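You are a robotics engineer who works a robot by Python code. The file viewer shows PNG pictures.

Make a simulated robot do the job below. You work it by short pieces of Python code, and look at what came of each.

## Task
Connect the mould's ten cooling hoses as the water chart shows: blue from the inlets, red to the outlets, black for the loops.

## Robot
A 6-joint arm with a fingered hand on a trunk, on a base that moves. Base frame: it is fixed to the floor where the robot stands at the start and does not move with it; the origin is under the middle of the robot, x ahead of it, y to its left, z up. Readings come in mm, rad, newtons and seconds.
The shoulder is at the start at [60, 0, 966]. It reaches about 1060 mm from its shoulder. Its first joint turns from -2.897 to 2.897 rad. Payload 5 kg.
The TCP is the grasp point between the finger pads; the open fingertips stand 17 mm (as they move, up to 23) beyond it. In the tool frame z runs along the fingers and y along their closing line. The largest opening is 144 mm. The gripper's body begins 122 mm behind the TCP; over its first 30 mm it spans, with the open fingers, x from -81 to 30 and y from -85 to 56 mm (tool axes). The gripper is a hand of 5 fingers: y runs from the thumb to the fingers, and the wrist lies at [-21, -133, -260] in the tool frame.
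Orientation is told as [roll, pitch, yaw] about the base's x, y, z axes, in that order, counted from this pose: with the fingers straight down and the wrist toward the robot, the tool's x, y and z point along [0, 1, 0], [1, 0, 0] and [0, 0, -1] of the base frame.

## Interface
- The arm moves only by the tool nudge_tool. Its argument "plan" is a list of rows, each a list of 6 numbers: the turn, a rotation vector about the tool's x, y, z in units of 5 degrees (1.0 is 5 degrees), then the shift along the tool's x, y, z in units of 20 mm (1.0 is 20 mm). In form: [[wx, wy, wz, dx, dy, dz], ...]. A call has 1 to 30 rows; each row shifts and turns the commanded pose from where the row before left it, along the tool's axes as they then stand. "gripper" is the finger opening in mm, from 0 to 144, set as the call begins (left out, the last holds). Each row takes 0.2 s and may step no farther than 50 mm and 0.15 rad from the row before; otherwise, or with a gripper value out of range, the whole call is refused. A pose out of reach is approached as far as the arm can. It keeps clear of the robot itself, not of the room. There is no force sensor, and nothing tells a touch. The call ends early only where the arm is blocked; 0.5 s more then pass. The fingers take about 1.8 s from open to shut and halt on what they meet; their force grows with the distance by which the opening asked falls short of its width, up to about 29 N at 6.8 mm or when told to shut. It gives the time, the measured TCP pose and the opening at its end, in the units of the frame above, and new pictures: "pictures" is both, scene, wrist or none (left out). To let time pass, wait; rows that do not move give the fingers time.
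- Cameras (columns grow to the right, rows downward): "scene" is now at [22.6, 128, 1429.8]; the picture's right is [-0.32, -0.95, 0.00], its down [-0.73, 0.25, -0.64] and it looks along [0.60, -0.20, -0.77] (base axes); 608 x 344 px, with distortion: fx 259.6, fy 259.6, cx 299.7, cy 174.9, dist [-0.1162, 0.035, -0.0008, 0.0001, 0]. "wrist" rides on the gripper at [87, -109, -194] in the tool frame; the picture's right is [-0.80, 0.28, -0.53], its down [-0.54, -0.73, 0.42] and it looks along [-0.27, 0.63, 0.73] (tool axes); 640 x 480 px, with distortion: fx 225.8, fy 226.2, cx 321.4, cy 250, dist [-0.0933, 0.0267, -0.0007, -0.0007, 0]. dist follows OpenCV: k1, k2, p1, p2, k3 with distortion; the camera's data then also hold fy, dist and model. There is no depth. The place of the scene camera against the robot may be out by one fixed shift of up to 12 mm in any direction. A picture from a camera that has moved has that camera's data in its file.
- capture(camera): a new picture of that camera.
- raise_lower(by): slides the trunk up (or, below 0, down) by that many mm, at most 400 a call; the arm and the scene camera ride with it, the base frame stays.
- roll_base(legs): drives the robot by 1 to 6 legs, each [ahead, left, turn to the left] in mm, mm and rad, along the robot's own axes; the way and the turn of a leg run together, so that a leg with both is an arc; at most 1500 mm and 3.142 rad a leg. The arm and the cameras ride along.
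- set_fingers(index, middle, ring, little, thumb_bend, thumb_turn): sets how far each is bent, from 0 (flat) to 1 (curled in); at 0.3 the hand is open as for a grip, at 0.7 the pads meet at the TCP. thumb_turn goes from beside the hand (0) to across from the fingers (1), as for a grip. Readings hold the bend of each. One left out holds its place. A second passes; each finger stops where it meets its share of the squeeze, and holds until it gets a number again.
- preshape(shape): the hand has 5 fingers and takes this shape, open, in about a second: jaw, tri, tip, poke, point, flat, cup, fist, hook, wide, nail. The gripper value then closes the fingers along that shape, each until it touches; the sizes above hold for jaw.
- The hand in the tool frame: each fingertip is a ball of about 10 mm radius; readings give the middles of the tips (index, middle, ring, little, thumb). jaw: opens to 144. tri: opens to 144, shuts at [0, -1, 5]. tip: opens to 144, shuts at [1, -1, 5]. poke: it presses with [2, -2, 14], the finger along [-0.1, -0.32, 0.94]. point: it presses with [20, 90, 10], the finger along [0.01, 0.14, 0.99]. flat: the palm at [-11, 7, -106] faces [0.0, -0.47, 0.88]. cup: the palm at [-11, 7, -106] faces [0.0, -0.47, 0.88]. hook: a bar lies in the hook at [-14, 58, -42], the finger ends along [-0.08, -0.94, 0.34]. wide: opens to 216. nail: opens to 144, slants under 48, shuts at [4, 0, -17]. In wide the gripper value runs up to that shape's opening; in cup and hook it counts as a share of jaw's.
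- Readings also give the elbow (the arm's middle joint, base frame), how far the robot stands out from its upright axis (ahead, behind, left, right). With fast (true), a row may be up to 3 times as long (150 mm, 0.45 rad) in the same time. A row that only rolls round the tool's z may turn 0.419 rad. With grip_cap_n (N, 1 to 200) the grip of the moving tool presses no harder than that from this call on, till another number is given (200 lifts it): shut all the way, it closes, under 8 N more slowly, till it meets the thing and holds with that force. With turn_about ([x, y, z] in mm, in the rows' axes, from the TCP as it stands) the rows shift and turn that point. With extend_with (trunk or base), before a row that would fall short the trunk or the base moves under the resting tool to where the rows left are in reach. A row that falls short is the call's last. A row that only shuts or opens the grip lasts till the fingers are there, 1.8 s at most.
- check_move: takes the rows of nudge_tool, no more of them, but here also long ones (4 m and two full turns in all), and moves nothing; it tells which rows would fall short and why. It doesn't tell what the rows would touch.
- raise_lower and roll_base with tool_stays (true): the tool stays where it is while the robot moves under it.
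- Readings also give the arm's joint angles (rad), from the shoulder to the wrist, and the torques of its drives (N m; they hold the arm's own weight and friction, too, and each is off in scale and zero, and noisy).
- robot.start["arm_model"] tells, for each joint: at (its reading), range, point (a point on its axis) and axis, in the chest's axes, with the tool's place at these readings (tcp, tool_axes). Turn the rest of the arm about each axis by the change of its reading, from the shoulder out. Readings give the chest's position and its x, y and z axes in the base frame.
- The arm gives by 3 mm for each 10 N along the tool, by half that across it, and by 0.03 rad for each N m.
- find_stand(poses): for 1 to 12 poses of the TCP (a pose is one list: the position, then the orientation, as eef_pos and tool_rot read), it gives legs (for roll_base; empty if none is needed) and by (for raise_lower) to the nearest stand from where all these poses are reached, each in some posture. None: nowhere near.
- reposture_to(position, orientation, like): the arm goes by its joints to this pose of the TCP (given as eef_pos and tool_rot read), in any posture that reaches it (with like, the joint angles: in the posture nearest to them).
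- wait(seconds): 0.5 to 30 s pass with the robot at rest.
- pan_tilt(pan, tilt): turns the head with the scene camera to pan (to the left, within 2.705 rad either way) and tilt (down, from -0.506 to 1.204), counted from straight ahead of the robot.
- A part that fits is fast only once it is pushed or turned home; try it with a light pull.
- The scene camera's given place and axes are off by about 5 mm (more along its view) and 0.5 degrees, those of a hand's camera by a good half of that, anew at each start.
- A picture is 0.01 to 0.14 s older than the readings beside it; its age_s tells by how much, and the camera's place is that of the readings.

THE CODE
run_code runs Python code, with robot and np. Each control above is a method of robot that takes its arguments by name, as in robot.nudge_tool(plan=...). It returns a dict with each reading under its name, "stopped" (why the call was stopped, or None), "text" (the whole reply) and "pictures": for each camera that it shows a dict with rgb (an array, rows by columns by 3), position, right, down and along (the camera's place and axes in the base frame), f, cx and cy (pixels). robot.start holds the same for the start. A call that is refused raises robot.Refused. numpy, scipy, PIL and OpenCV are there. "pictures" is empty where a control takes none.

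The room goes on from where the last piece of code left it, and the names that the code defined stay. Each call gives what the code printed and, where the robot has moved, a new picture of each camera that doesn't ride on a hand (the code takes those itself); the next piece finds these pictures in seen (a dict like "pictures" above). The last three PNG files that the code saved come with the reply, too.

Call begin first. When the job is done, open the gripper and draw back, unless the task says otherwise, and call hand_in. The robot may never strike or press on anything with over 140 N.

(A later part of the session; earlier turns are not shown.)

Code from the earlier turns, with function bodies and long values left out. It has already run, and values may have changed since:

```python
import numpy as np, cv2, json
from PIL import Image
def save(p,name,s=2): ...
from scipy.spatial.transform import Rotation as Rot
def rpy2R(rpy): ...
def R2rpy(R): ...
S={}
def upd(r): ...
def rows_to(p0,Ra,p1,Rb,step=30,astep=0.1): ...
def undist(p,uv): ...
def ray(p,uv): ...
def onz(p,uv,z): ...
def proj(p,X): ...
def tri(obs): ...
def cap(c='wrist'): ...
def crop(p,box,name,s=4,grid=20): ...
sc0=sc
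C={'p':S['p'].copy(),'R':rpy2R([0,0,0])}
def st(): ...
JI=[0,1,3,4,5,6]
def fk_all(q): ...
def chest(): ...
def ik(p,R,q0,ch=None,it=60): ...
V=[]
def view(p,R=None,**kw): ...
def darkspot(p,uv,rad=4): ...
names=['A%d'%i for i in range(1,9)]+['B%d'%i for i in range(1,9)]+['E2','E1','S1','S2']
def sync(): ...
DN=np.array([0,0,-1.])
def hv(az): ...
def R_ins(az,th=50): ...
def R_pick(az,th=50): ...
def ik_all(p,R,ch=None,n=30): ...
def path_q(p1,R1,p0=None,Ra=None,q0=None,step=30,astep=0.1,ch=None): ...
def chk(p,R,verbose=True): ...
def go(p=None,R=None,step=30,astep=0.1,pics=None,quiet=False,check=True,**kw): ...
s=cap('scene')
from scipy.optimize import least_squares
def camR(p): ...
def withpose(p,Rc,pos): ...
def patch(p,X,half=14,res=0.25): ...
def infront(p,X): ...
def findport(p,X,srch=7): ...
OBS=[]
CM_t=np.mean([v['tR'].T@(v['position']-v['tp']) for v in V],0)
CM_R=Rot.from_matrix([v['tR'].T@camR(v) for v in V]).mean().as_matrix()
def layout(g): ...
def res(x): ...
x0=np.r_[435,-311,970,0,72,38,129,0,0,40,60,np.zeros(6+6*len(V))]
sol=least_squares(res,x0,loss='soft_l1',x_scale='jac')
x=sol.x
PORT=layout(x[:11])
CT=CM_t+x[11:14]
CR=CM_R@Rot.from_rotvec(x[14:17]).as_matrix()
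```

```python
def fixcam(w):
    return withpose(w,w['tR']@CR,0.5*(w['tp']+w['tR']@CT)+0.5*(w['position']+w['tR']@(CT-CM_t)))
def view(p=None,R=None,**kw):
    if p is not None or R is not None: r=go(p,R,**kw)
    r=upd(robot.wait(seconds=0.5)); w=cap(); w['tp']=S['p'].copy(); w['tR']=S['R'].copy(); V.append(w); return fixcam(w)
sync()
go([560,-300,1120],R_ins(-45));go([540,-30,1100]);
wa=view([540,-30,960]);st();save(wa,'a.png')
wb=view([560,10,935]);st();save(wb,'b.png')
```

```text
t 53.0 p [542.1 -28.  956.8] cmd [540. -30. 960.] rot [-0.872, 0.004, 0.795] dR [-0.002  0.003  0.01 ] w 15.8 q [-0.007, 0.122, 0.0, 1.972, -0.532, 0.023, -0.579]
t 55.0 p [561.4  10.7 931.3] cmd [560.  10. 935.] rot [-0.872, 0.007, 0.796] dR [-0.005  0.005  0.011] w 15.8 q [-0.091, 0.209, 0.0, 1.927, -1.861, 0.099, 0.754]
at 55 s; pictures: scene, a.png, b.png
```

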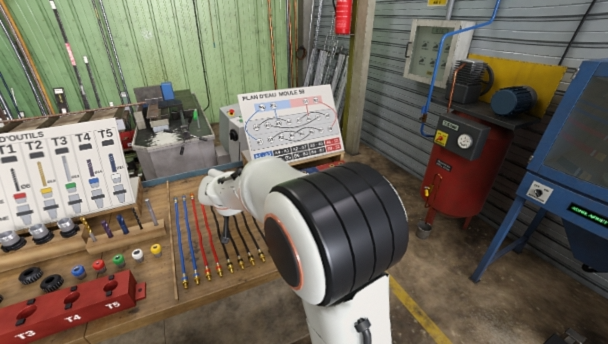

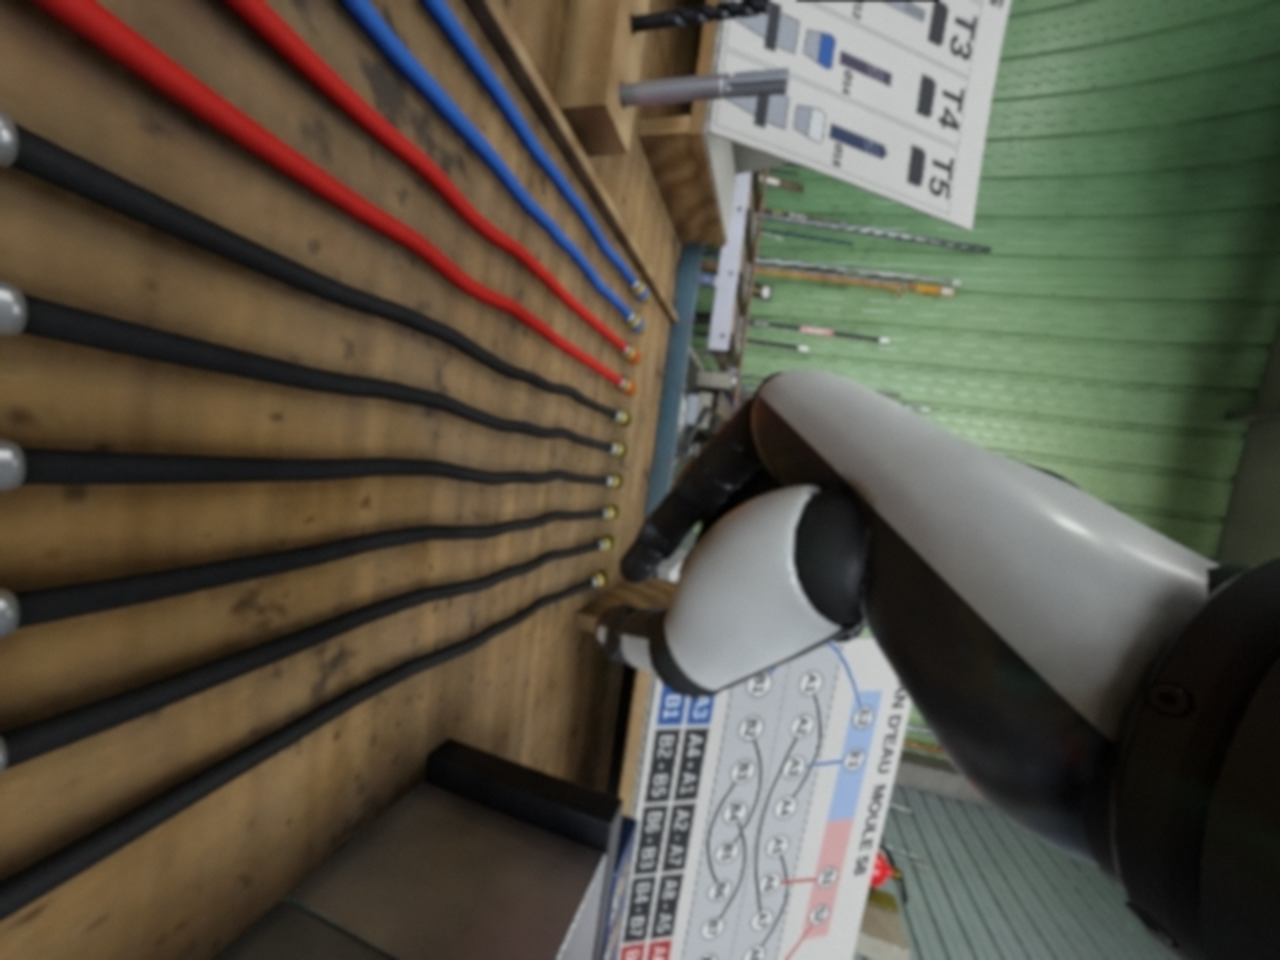

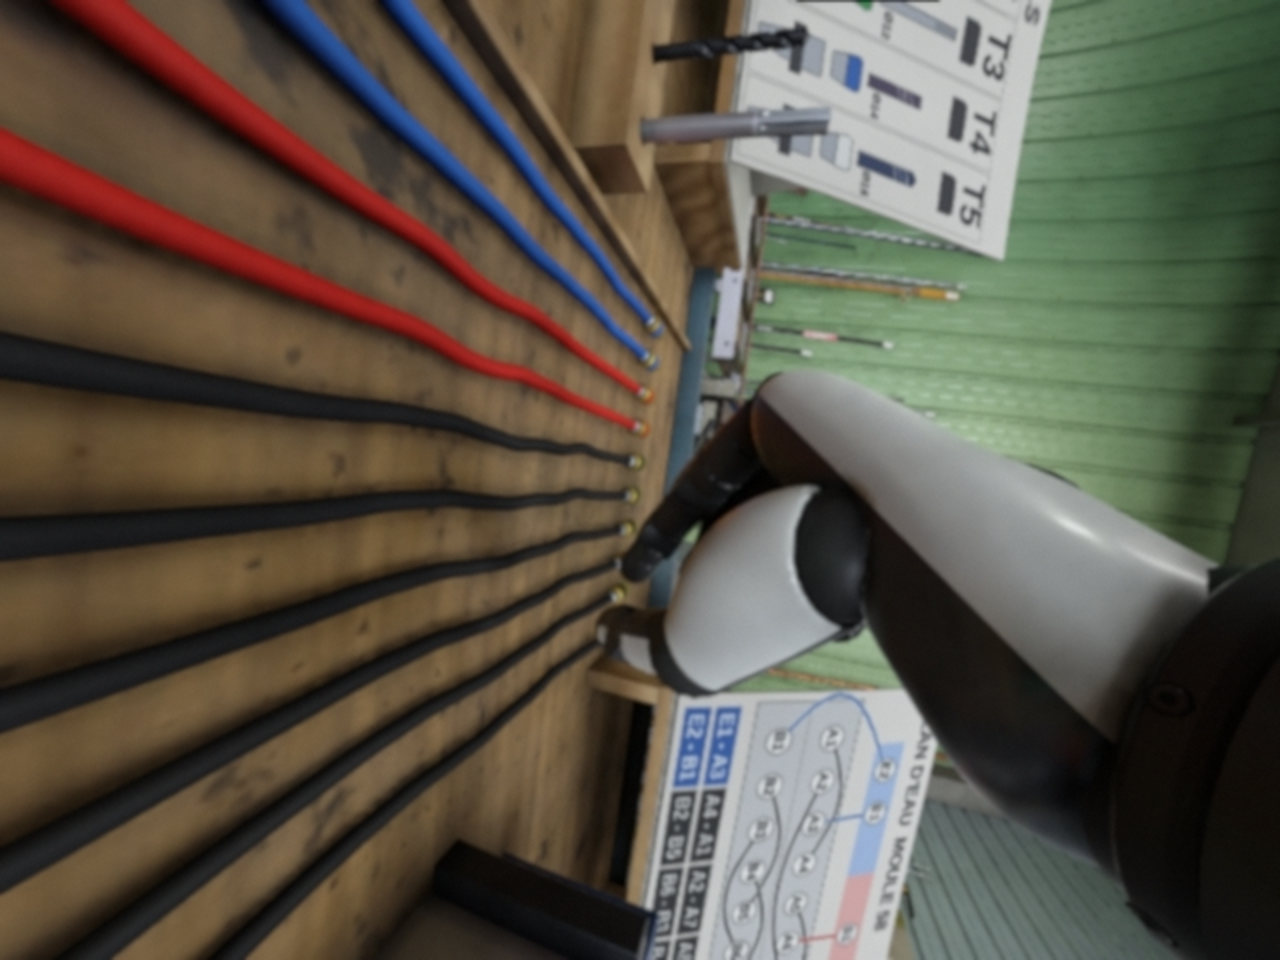

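```python
def ortho(p,xr,yr,z,res=0.5,name=None,grid=20,marks=()):
    xs=np.arange(xr[1],xr[0],-res);ys=np.arange(yr[1],yr[0],-res);gy,gx=np.meshgrid(ys,xs)
    P=np.stack([gx.ravel(),gy.ravel(),np.full(gx.size,z)],1)
    c=(P-p['position'])@camR(p);ok=(c[:,2]>10)&(np.hypot(c[:,0],c[:,1])<2.3*c[:,2])
    xn=c[:,0]/c[:,2];yn=c[:,1]/c[:,2];r2=xn*xn+yn*yn;k1,k2,p1,p2,k3=p['dist'];f=1+k1*r2+k2*r2*r2
    u=p['f']*(xn*f+2*p1*xn*yn+p2*(r2+2*xn*xn))+p['cx'];v=p['fy']*(yn*f+p1*(r2+2*yn*yn)+2*p2*xn*yn)+p['cy']
    u[~ok]=-10;v[~ok]=-10
    a=cv2.remap(p['rgb'],u.reshape(gx.shape).astype(np.float32),v.reshape(gx.shape).astype(np.float32),cv2.INTER_CUBIC)
    if grid:
        for x in range(int(np.ceil(xr[0]/grid))*grid,int(xr[1]),grid):
            Y=int(round((xr[1]-x)/res));cv2.line(a,(0,Y),(8,Y),(0,255,255),1);cv2.putText(a,str(x),(10,Y+4),0,0.4,(0,255,255),1)
            for y in range(int(np.ceil(yr[0]/grid))*grid,int(yr[1]),grid): cv2.circle(a,(int(round((yr[1]-y)/res)),Y),1,(0,255,255),-1)
        for y in range(int(np.ceil(yr[0]/grid))*grid,int(yr[1]),grid):
            X=int(round((yr[1]-y)/res));cv2.line(a,(X,0),(X,8),(0,255,255),1);cv2.putText(a,str(y),(X-14,20),0,0.4,(0,255,255),1)
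    for m in marks: cv2.drawMarker(a,(int(round((yr[1]-m[1])/res)),int(round((xr[1]-m[0])/res))),(255,0,255),0,10,1)
    if name: Image.fromarray(a).save(name)
    return a
wc=view([470,-20,950]);st();save(wc,'a.png')
wd=view([450,-20,1000],R_ins(-70));st()
a=ortho(wc,(295,400),(-100,100),862,0.2);b=ortho(wd,(295,400),(-100,100),862,0.2);Image.fromarray(np.vstack([a,b])).save('b.png')
```

```text
t 56.9 p [471.2 -19.9 946.9] cmd [470. -20. 950.] rot [-0.871, 0.008, 0.794] dR [-0.005  0.007  0.009] w 15.8 q [-0.033, -0.052, 0.0, 2.192, -2.196, 0.049, 1.084]
t 59.4 p [450.1 -19.  996.1] cmd [ 450.  -20. 1000.] rot [-0.871, 0.01, 0.361] dR [-0.002  0.01   0.012] w 15.8 q [-0.253, -0.031, 0.0, 2.039, -1.417, 0.717, 0.278]
at 59 s; pictures: scene, a.png, b.png
```

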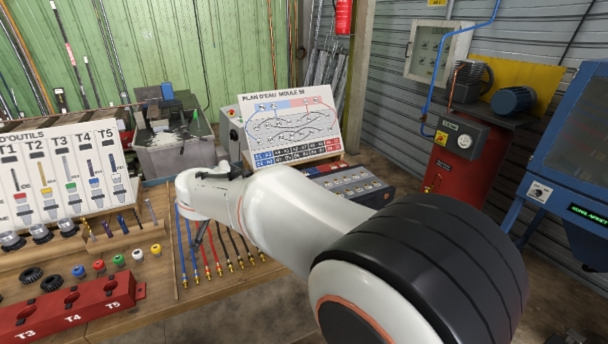

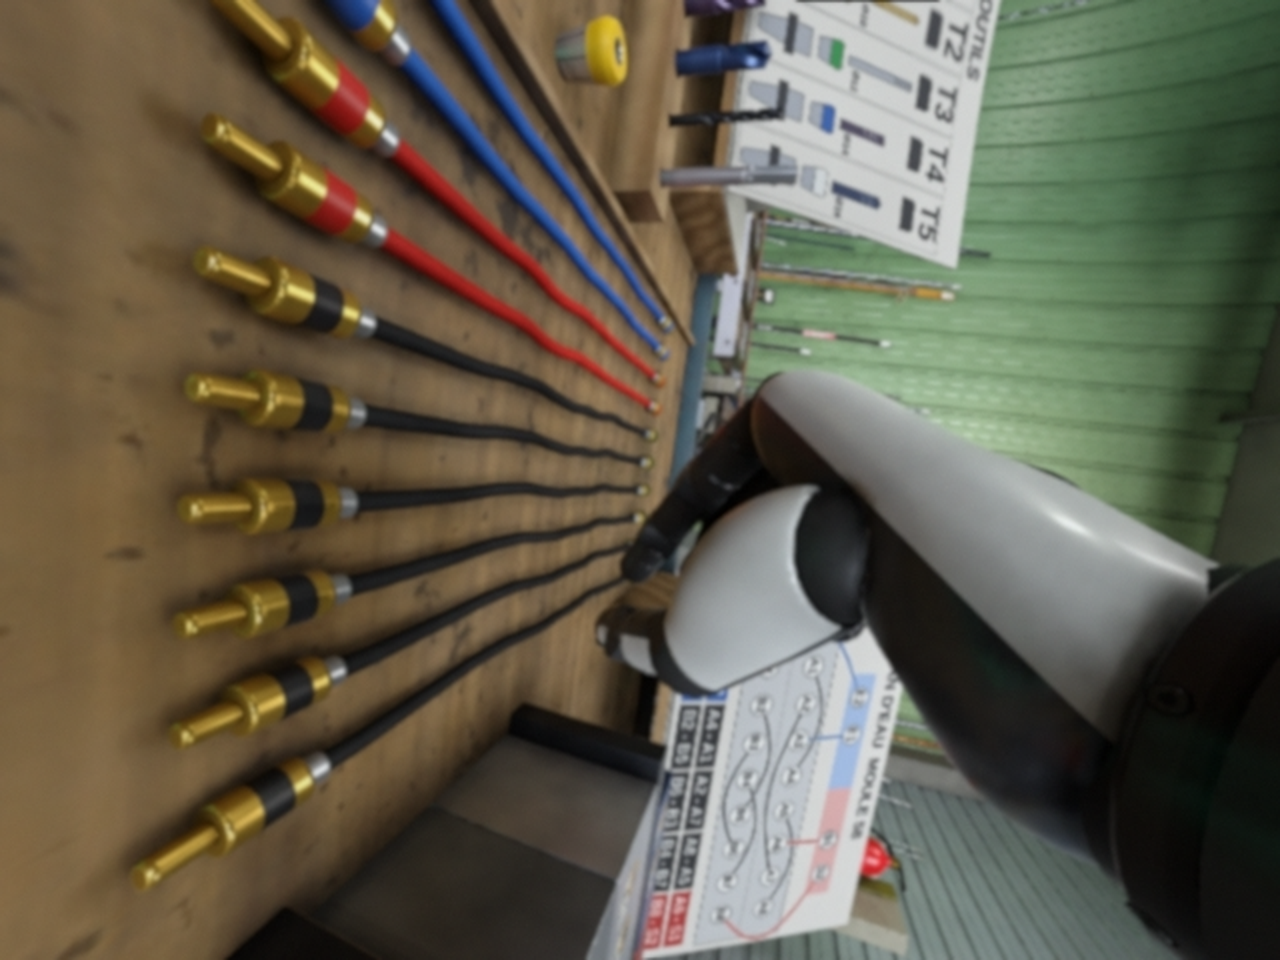

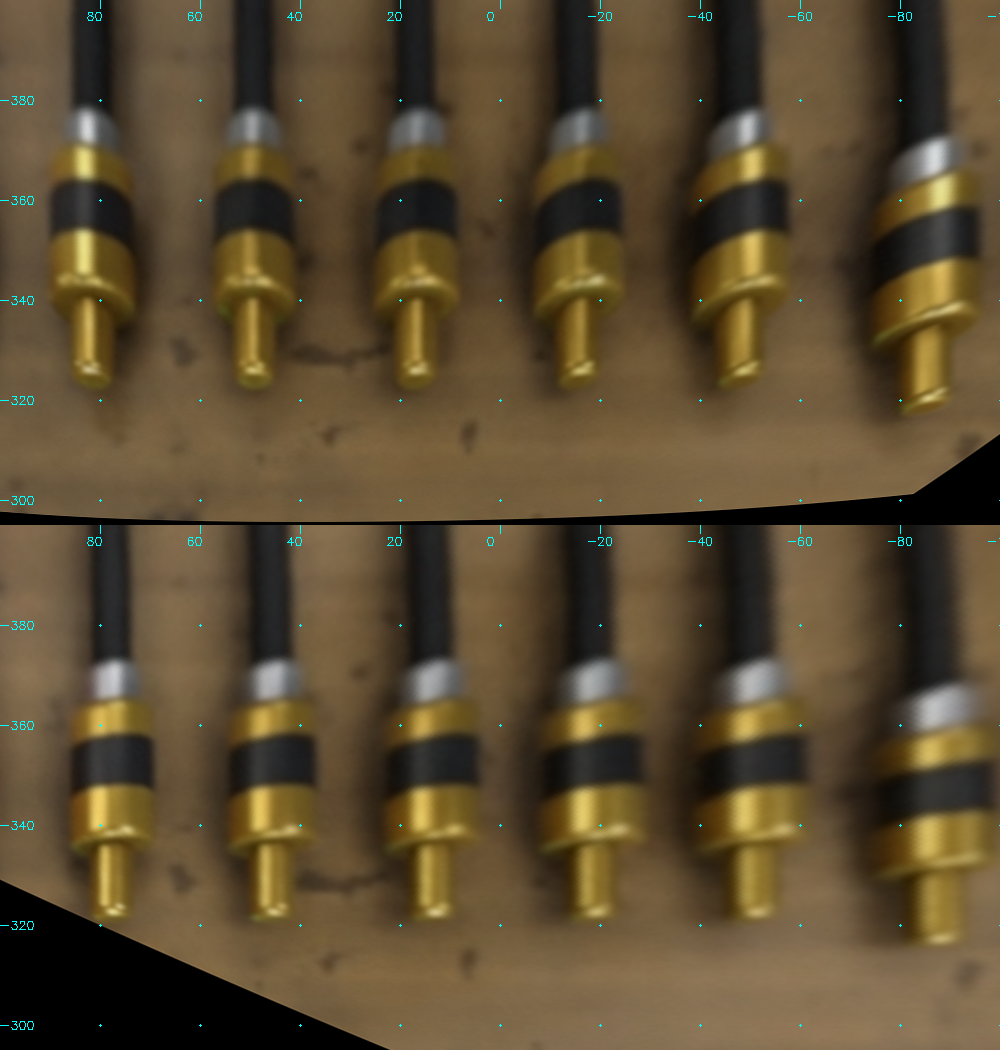

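```python
def ncc(a,b):
    a=a.astype(float)-a.mean((0,1));b=b.astype(float)-b.mean((0,1));return (a*b).sum()/np.sqrt((a*a).sum()*(b*b).sum())
def hp(a):
    g=a.astype(np.float32).mean(2);return g-cv2.GaussianBlur(g,(0,0),12)
for z in [858,860,862,864,866]:
    a=hp(ortho(wc,(300,320),(-60,40),z,0.25,grid=0));b=hp(ortho(wd,(300,320),(-60,40),z,0.25,grid=0))
    m=cv2.matchTemplate(a,b[16:-16,16:-16],cv2.TM_CCOEFF_NORMED);j,i=np.unravel_index(m.argmax(),m.shape);print(z,m.max(),(j-16)*.25,(i-16)*.25)
print(wc['position'],wd['position'])
a=ortho(wc,(310,385),(0,100),870,0.1,grid=10);b=ortho(wd,(310,385),(0,100),870,0.1,grid=10);Image.fromarray(np.vstack([a,b])).save('b.png')
```

```text
858 0.88738537 -1.25 -1.5
860 0.9119845 -0.75 -0.75
862 0.92102844 -0.25 0.25
864 0.9215156 0.25 1.0
866 0.9096614 0.75 1.75
[ 249.976   43.79  1007.681] [ 276.754  131.998 1057.141]
at 59 s; pictures: b.png
```

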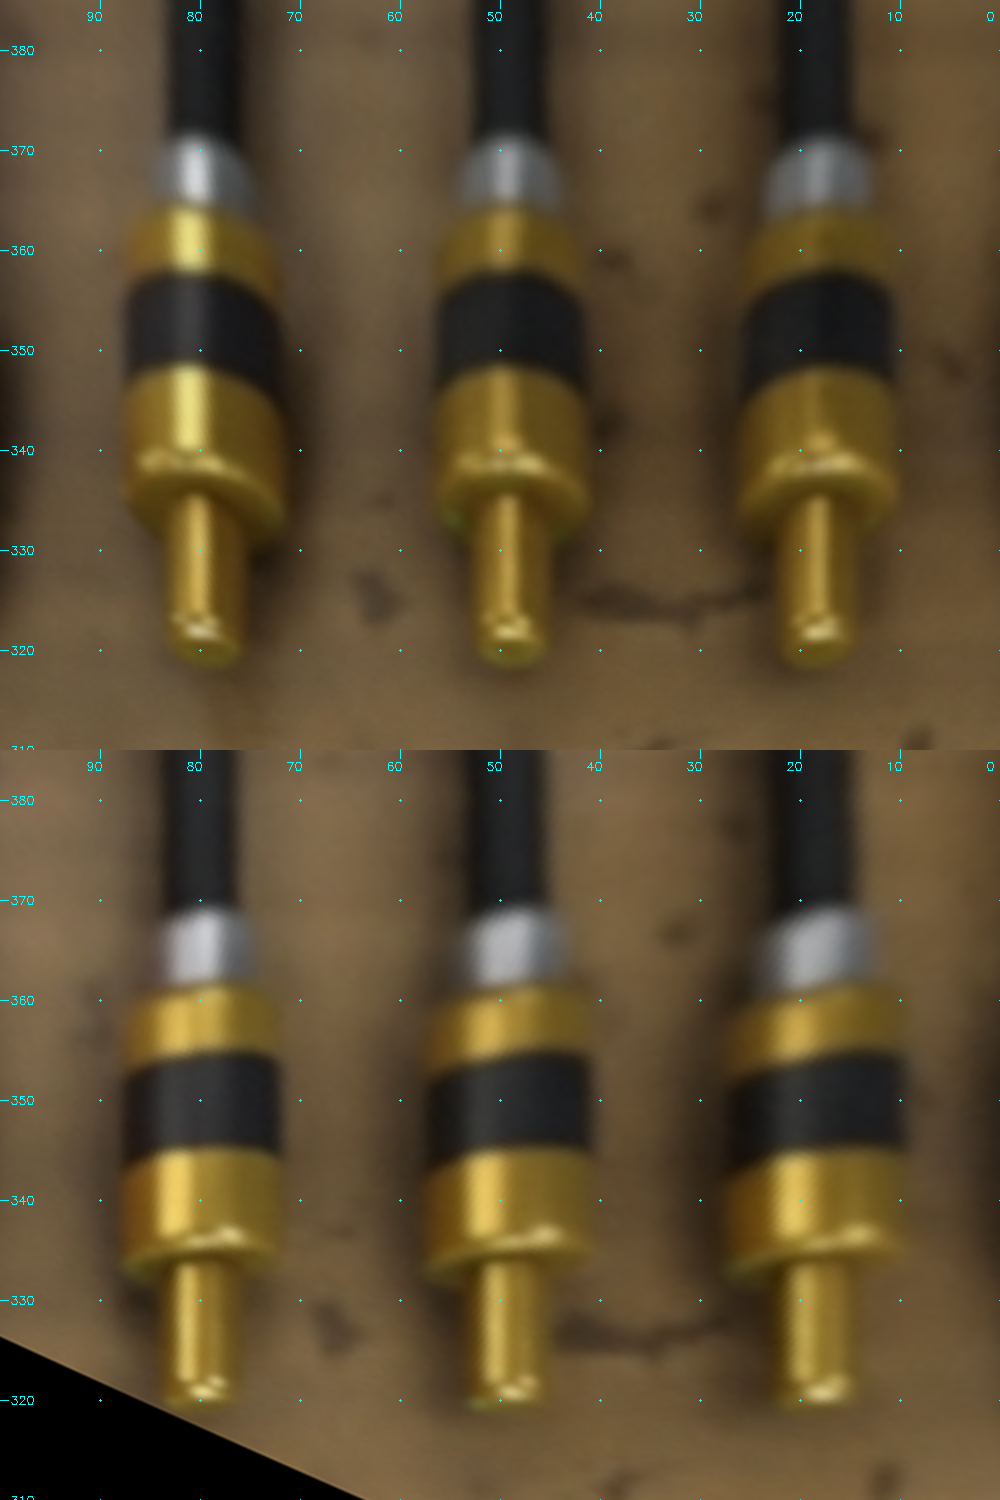

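```python
f=lambda u,v:np.array([u,v])/2-0.25
wa_,wb_=wa,wb
print('T chart top right',tri([(wa,f(972,227)),(wb,f(1003,260)),(wc,f(957,266))]))
print('T chart bottom right',tri([(wa,f(710,133)),(wb,f(730,160)),(wc,f(722,187))]))
print('drill top',tri([(wa,f(787,81)),(wb,f(829,120)),(wc,f(796,175)),(sc0,np.array([440,344])/2.5)]))
print('W chart bl',tri([(fixcam(V[0]),f(358,229)),(fixcam(V[1]),f(476,309)),(fixcam(V[2]),f(620,357)),(fixcam(V[3]),f(397,41)),(fixcam(V[7]),f(608,227))]))
print('W chart tl',tri([(fixcam(V[2]),f(836,63)),(fixcam(V[7]),f(882,300))]))
print('W chart br',tri([(fixcam(V[3]),f(534,449)),(fixcam(V[5]),f(607,403)),(fixcam(V[7]),f(553,682))]))
go([560,-20,1080],R_ins(-80))
we=view([640,20,1050],R_pick(0));st();save(we,'a.png')
ortho(we,(500,850),(-200,330),869.5,0.5,'b.png',grid=40);
```

```text
T chart top right (array([ 857.034,  336.501, 1190.404]), [array([-0.3,  0.4]), array([ 0.5, -0.8]), array([-0.1,  0.3])])
T chart bottom right (array([748.174, 364.891, 915.202]), [array([-1.3,  0.4]), array([-0.8, -0.2]), array([ 1.8, -0.1])])
drill top (array([585.333, 269.965, 995.388]), [array([-1.1, -1.2]), array([-0.3, -0.8]), array([ 0.1, -1.4]), array([ 0.8, -1.3])])
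W chart bl (array([ 694.722, -108.497,  946.683]), [array([ 0. , -1.2]), array([-0.1,  0.8]), array([-0.1, -0.9]), array([-0.4,  1.4]), array([-0.2, -0. ])])
W chart tl (array([ 832.956, -108.008, 1204.641]), [array([-0.9,  0.6]), array([0.6, 0.3])])
W chart br (array([ 692.323, -520.961,  947.264]), [array([0.6, 0.1]), array([0.3, 0.9]), array([-0.8, -1.4])])
t 66.3 p [ 640.9   22.3 1046.1] cmd [ 640.   20. 1050.] rot [0.687, -0.002, -1.56] dR [-0.002  0.011  0.011] w 15.8 q [-0.244, 0.506, 0.0, 1.213, -1.272, 1.318, 1.967]
at 66 s; pictures: scene, a.png, b.png
```

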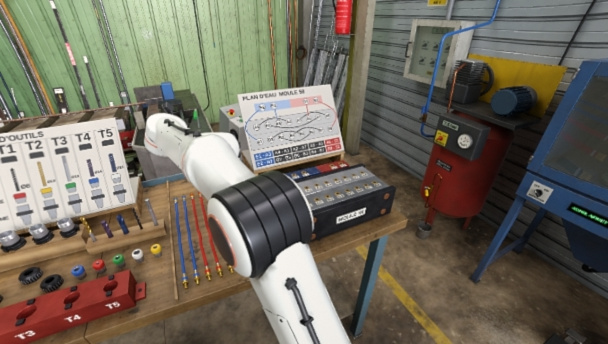

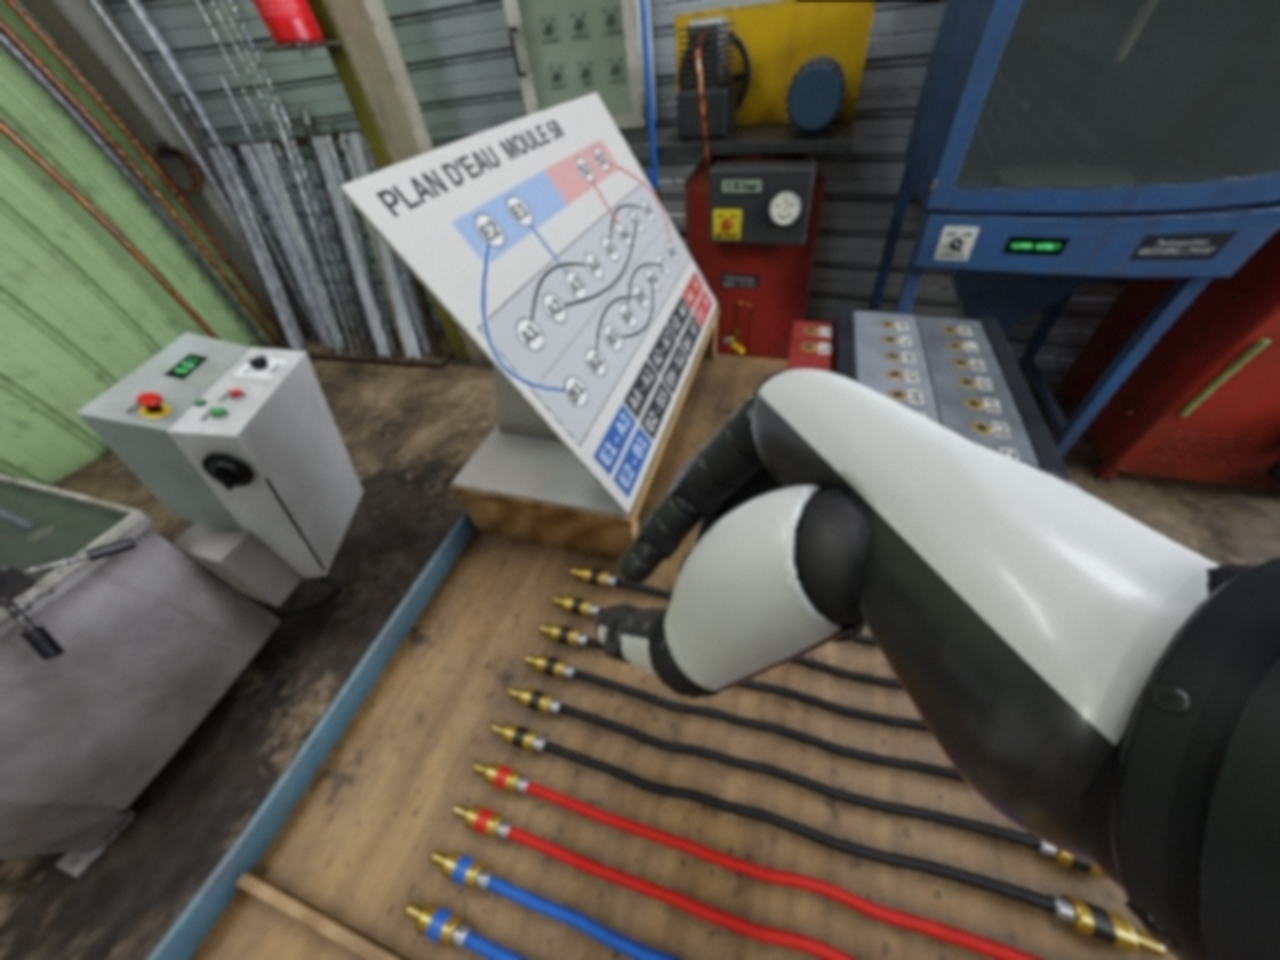

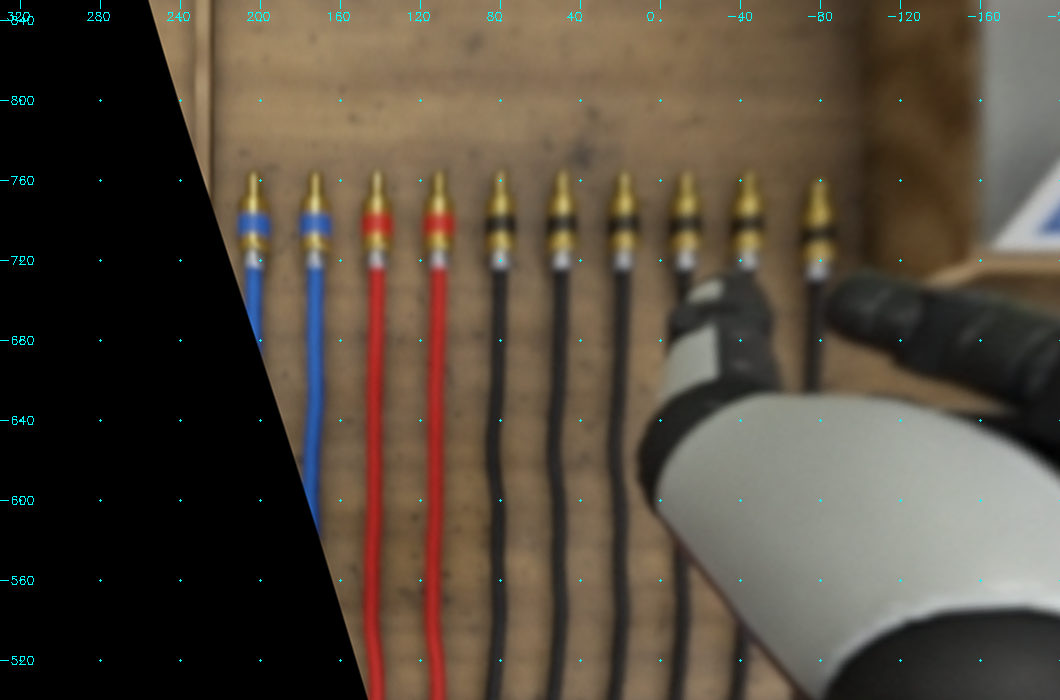

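```python
go([560,20,1080])
r=upd(robot.roll_base(legs=[[90,0,0]]));sync();st()
def tips(): return np.array(S['r']['fingertips'])
def tipsW(): return S['p']+tips()@S['R'].T
PC=np.array([0.5,-1,5.])   # pinch centre in the tool frame
def goP(P,R=None,**kw):
    R=C['R'] if R is None else R
    return go(np.array(P,float)-R@PC,R,**kw)
def circ(a,p,X,rad,box,s,col=(0,255,0)):
    uv=proj(p,X)[0];d=np.linalg.norm(np.array(X)-p['position'])
    e=np.cross(X-p['position'],[0.3,0.2,1]);e/=np.linalg.norm(e);e2=np.cross((X-p['position'])/d,e)
    t=np.linspace(0,2*np.pi,40);q=proj(p,X+rad*(np.outer(np.cos(t),e)+np.outer(np.sin(t),e2)))
    cv2.polylines(a,[np.int32(((q-box[:2])+.5)*s*8)],True,col,1,cv2.LINE_AA,3)
goP([722,111,920],R_pick(0),gripper=13)
w=view();st();print(tips())
box=np.array([250,240,370,360]);a=crop(w,box,None,8,0)
for k in (0,4):circ(a,w,tipsW()[k],10,box,8)
Image.fromarray(a).save('a.png')
ortho(w,(680,790),(50,220),869.5,0.2,'b.png',grid=10);
```

```text
t 69.5 p [ 651.    20.7 1074.5] cmd [ 651.    20.7 1074.5] rot [0.694, -0.005, -1.562] dR [0. 0. 0.] w 15.8 q [-0.284, 0.26, 0.0, 1.492, -1.3, 1.33, 2.023]
t 72.4 p [720.5 110.2 923.9] cmd [718.4 110.  923.5] rot [0.694, 0.0, -1.565] dR [-0.     0.004  0.006] w 13.6 q [-0.387, 0.627, 0.0, 1.33, -1.365, 1.286, 2.292]
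[[  0.8  17.3   5.6]
 [-12.2  -4.9 -66.3]
 [-35.2 -10.4 -78.1]
 [-52.5 -11.9 -88.5]
 [  0.2 -18.3   3.5]]
at 72 s; pictures: scene, a.png, b.png
```

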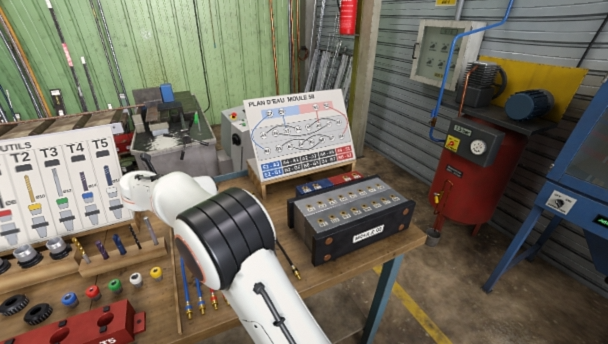

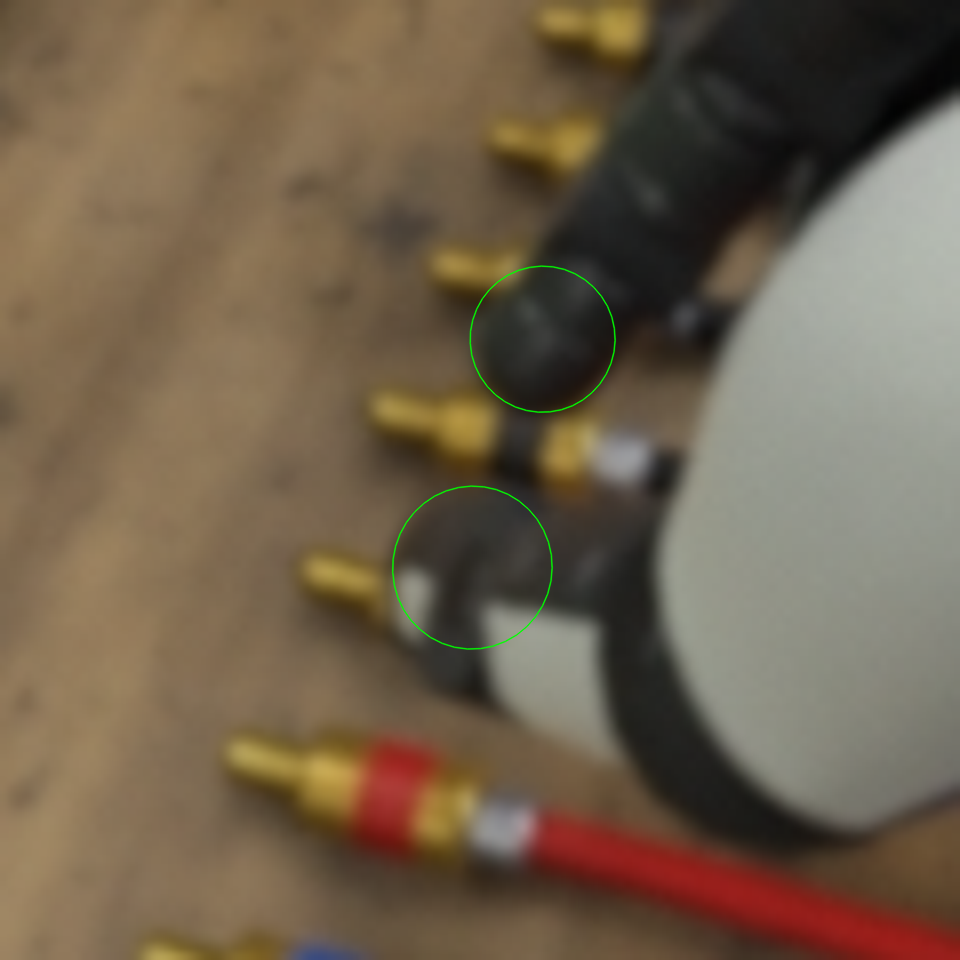

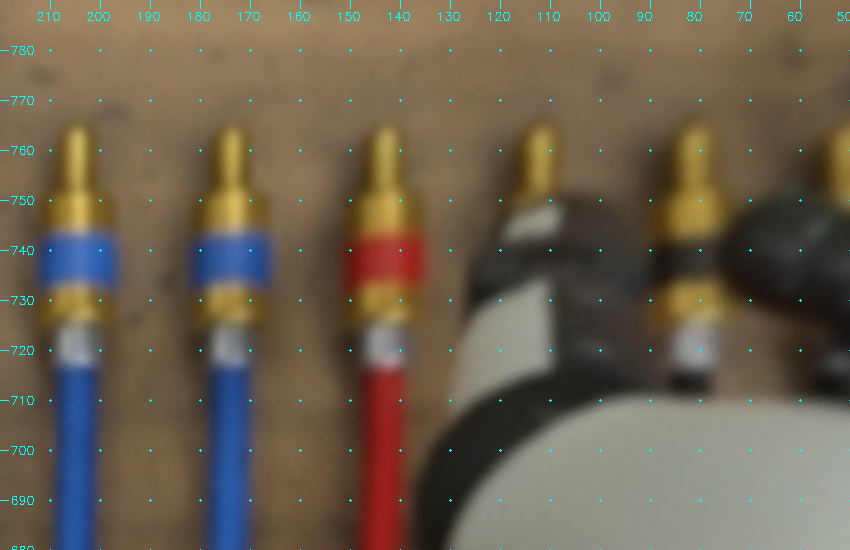

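```python
def blend(a=0.4):
    C['p']=C['p']+a*(S['p']-C['p'])
    C['R']=Rot.from_rotvec(a*Rot.from_matrix(S['R']@C['R'].T).as_rotvec()).as_matrix()@C['R']
def mv(P,R=None,free=True,a=0.4,**kw):
    r=goP(P,R,**kw)
    if free: blend(a)
    return r
def pin(): return S['p']+S['R']@PC
def grip(wd,n=6,**kw):
    return upd(robot.nudge_tool(plan=[[0]*6]*n,gripper=wd,**kw))
def zoom(w,name=None,box=(250,240,370,360),s=6,tipsq=False):
    box=np.array(box);a=crop(w,box,None,s,0)
    if tipsq:
        for k in (0,4):circ(a,w,tipsW()[k],10,box,s)
    if name:Image.fromarray(a).save(name)
    return a
blend(0.8);Rp=R_pick(0)
mv([716,111.3,895],Rp);print(pin())
mv([716,111.3,884],Rp,step=6);print(pin())
mv([716,111.3,879],Rp,step=5);print(pin())
goP([716,111.3,874],Rp,step=3);print(pin(),tipsW()[[0,4]]);a=zoom(view())
r=grip(0,grip_cap_n=10);print(r['grip_width'],tips()[[0,4]],pin());b=zoom(view())
Image.fromarray(np.hstack([a,b])).save('a.png')
```

```text
[715.892 111.589 894.383]
[714.515 109.488 883.406]
[715.802 110.896 878.295]
[716.402 111.496 873.495] [[716.978  93.195 873.211]
 [715.246 128.797 874.468]]
0.0 [[  2.6  11.1   6.3]
 [  0.1 -11.9   4.7]] [715.002 112.596 877.195]
at 78 s; pictures: scene, a.png
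```

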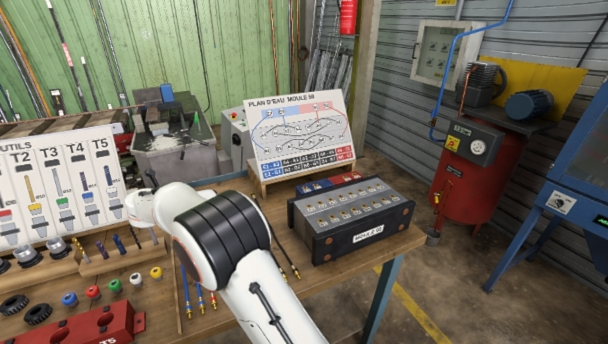

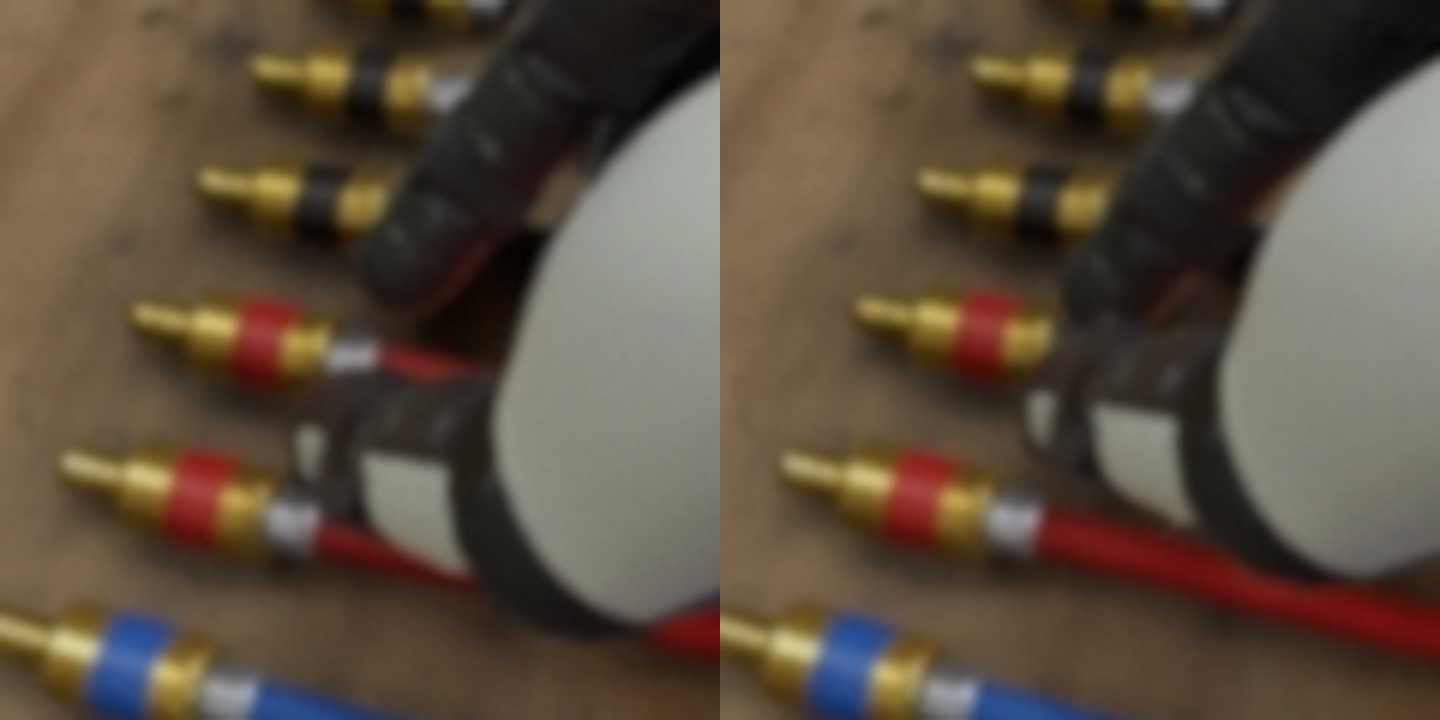

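```python
goP([716,111.3,876.5],Rp,step=3)
goP([735,111.3,876.5],Rp,step=5);print(pin());a=zoom(view())
goP([765,111.3,876.5],Rp,step=6);print(pin());b=zoom(view())
Image.fromarray(np.hstack([a,b])).save('a.png')
```

```text
[734.001 111.888 877.192]
[764.402 111.696 877.695]
at 82 s; pictures: scene, a.png
```

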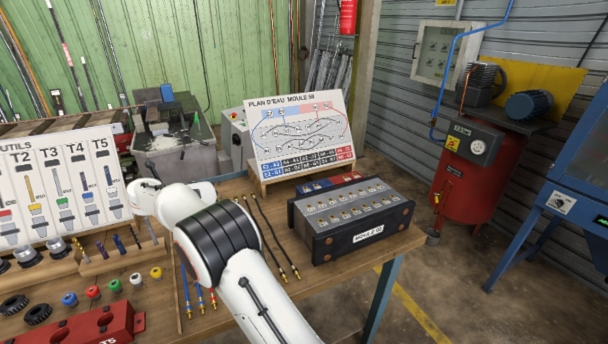

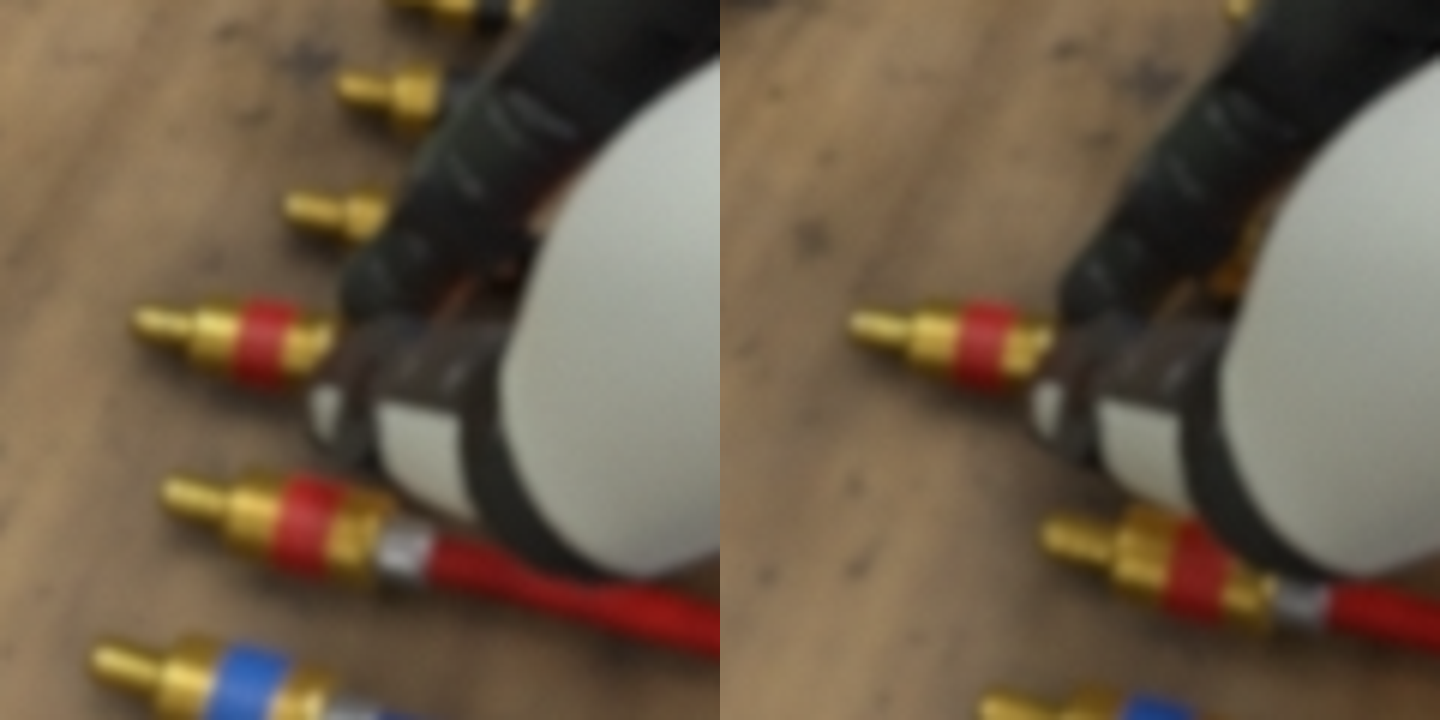

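```python
mv([765,111.3,900],Rp)
grip(28,n=3)
mv([770,92,915],Rp)
w=view();ortho(w,(730,840),(50,170),869.5,0.2,'b.png',grid=10);st()
```

```text
t 86.6 p [765.5  92.9 918. ] cmd [766.   91.8 918.4] rot [0.7, 0.001, -1.573] dR [ 0.    -0.002 -0.001] w 30.9 q [-0.339, 0.745, 0.0, 1.15, -1.346, 1.285, 2.218]
at 87 s; pictures: scene, b.png
```

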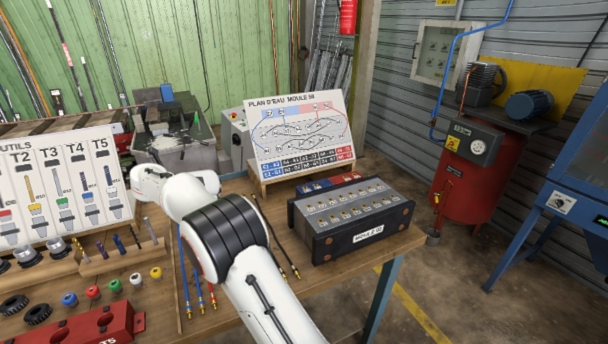

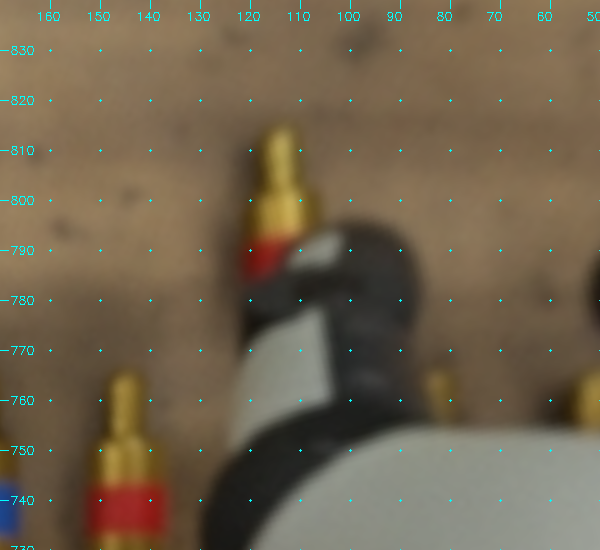

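```python
mv([784.5,113.3,895],Rp);mv([784.5,113.3,882],Rp,step=6)
goP([784.5,113.3,871.5],Rp,step=3);print(pin(),tipsW()[[0,4]]);a=zoom(view())
r=grip(0,n=9,grip_cap_n=8);print(r['grip_width'],tips()[[0,4]],pin());b=zoom(view())
goP([784.5,113.3,900],Rp,step=5);r=grip(0,n=3);print(r['grip_width'],tips()[[0,4]],pin());c=zoom(view())
Image.fromarray(np.hstack([a,b,c])).resize((1620,540)).save('a.png')
```

```text
[784.494 113.11  873.391] [[784.606  86.11  873.813]
 [784.155 136.909 874.337]]
8.4 [[  0.9  13.8   6.2]
 [  1.9 -15.5   3.7]] [784.894 110.903 873.589]
0.1 [[ 2.6  8.1  6. ]
 [ 0.7 -8.   4.1]] [785.889 112.8   901.783]
at 97 s; pictures: scene, a.png
```

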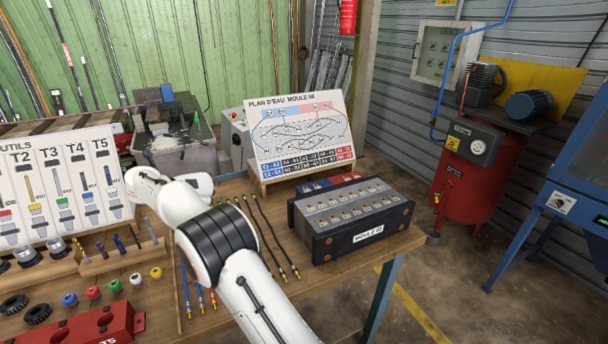

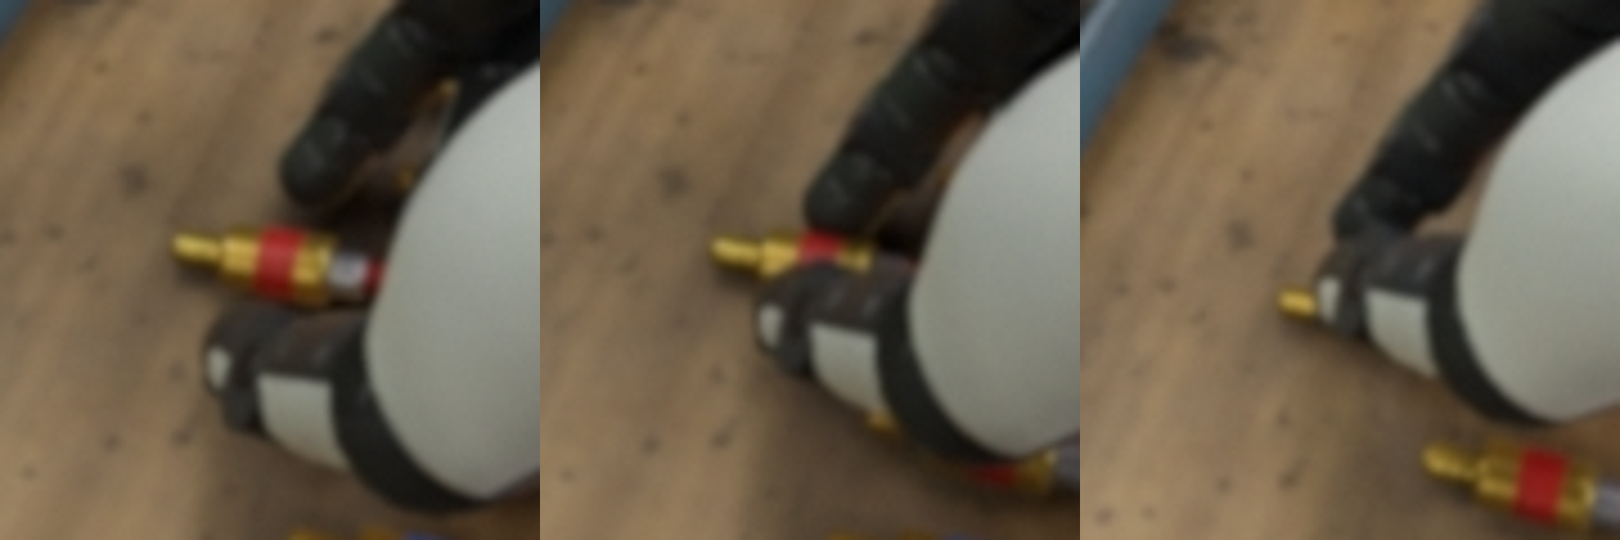

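```python
mv([784.5,60,930],Rp)
r=upd(robot.preshape(shape='nail'))
ims=[]
for wd in (25,15,5):
    grip(wd,n=9,grip_cap_n=200);w=view();print(wd,S['r']['grip_width'],tips()[[0,4]].ravel(),S['r']['bend']);ims.append(zoom(w,None,(270,220,390,350),4.5,True))
Image.fromarray(np.hstack(ims)).save('a.png')
r=upd(robot.preshape(shape='tip'));grip(15,n=9)
def probe(P0,dirn,n,d=1.0,R=None):
    L=[]
    for i in range(n):
        goP(np.array(P0)+np.array(dirn)*d*i,R,quiet=True)
        L.append(np.r_[(C['p']+C['R']@PC)[2],pin()[2],np.array(S['r']['joint torques'])[JI],tips()[[0,4]].ravel()])
    return np.array(L)
mv([815,40,895],Rp);mv([815,40,884],Rp)
np.set_printoptions(precision=2)
print(probe([815,40,880],DN,13))
mv([815,40,900],Rp)
```

```text
25 24.9 [  3.4  23.1 -16.    3.3 -23.9 -18.2] [0.72, 0.93, 0.95, 0.96, 0.48, 1.0]
15 14.1 [  3.9  17.9 -15.8   2.9 -19.1 -17.6] [0.73, 0.93, 0.95, 0.96, 0.51, 1.0]
5 4.9 [  3.9  12.7 -17.    3.  -13.3 -18.7] [0.74, 0.93, 0.95, 0.96, 0.54, 1.0]
[[880.   879.5    0.57 -36.22 -17.62  -2.69  -0.93   0.     1.4   17.3    5.5   -0.1  -19.2    3.9 ]
 [879.   879.6    0.12 -35.5  -17.5   -2.51  -0.8   -0.1    1.4   17.3    5.5   -0.1  -19.2    3.9 ]
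 [878.   877.7   -0.7  -36.07 -17.2   -2.49  -0.8   -0.04   1.4   17.3    5.5   -0.1  -19.2    3.9 ]
 [877.   876.1    0.78 -36.05 -18.    -2.64  -0.95   0.02   1.4   17.3    5.5   -0.1  -19.2    3.9 ]
 [876.   876.6   -0.29 -36.21 -17.73  -2.65  -0.85  -0.1    1.4   17.3    5.5   -0.1  -19.2    3.9 ]
 [875.   874.4    0.47 -36.47 -17.83  -2.56  -0.91  -0.01   1.4   17.3    5.5   -0.1  -19.2    3.9 ]
 [874.   874.3    0.01 -35.86 -17.33  -2.6   -0.89  -0.02   1.4   17.3    5.5   -0.1  -19.2    3.9 ]
 [873.   874.3    0.33 -35.61 -17.73  -2.47  -0.73  -0.07   1.4   17.3    5.5   -0.1  -19.2    3.9 ]
 [872.   873.89   0.53 -33.93 -17.03  -2.14  -0.77  -0.23   1.4   17.3    5.5    1.1  -19.2    3.5 ]
 [871.   874.2    1.22 -32.41 -15.55  -1.92  -0.79  -0.25   1.4   17.3    5.5    1.8  -18.1    5.7 ]
 [870.   873.91  -0.24 -31.24 -14.95  -1.75  -0.44  -0.27   1.4   17.3    5.5    1.4  -17.9    4.6 ]
 [869.   874.01   0.14 -31.14 -15.02  -1.62  -0.66  -0.42   1.4   17.3    5.5    0.8  -19.2    4.4 ]
 [868.   873.61   0.08 -29.61 -11.93  -1.14  -0.17  -0.46   1.4   17.3    5.5    0.8  -19.2    4.4 ]]
at 125 s; pictures: scene, a.png
```

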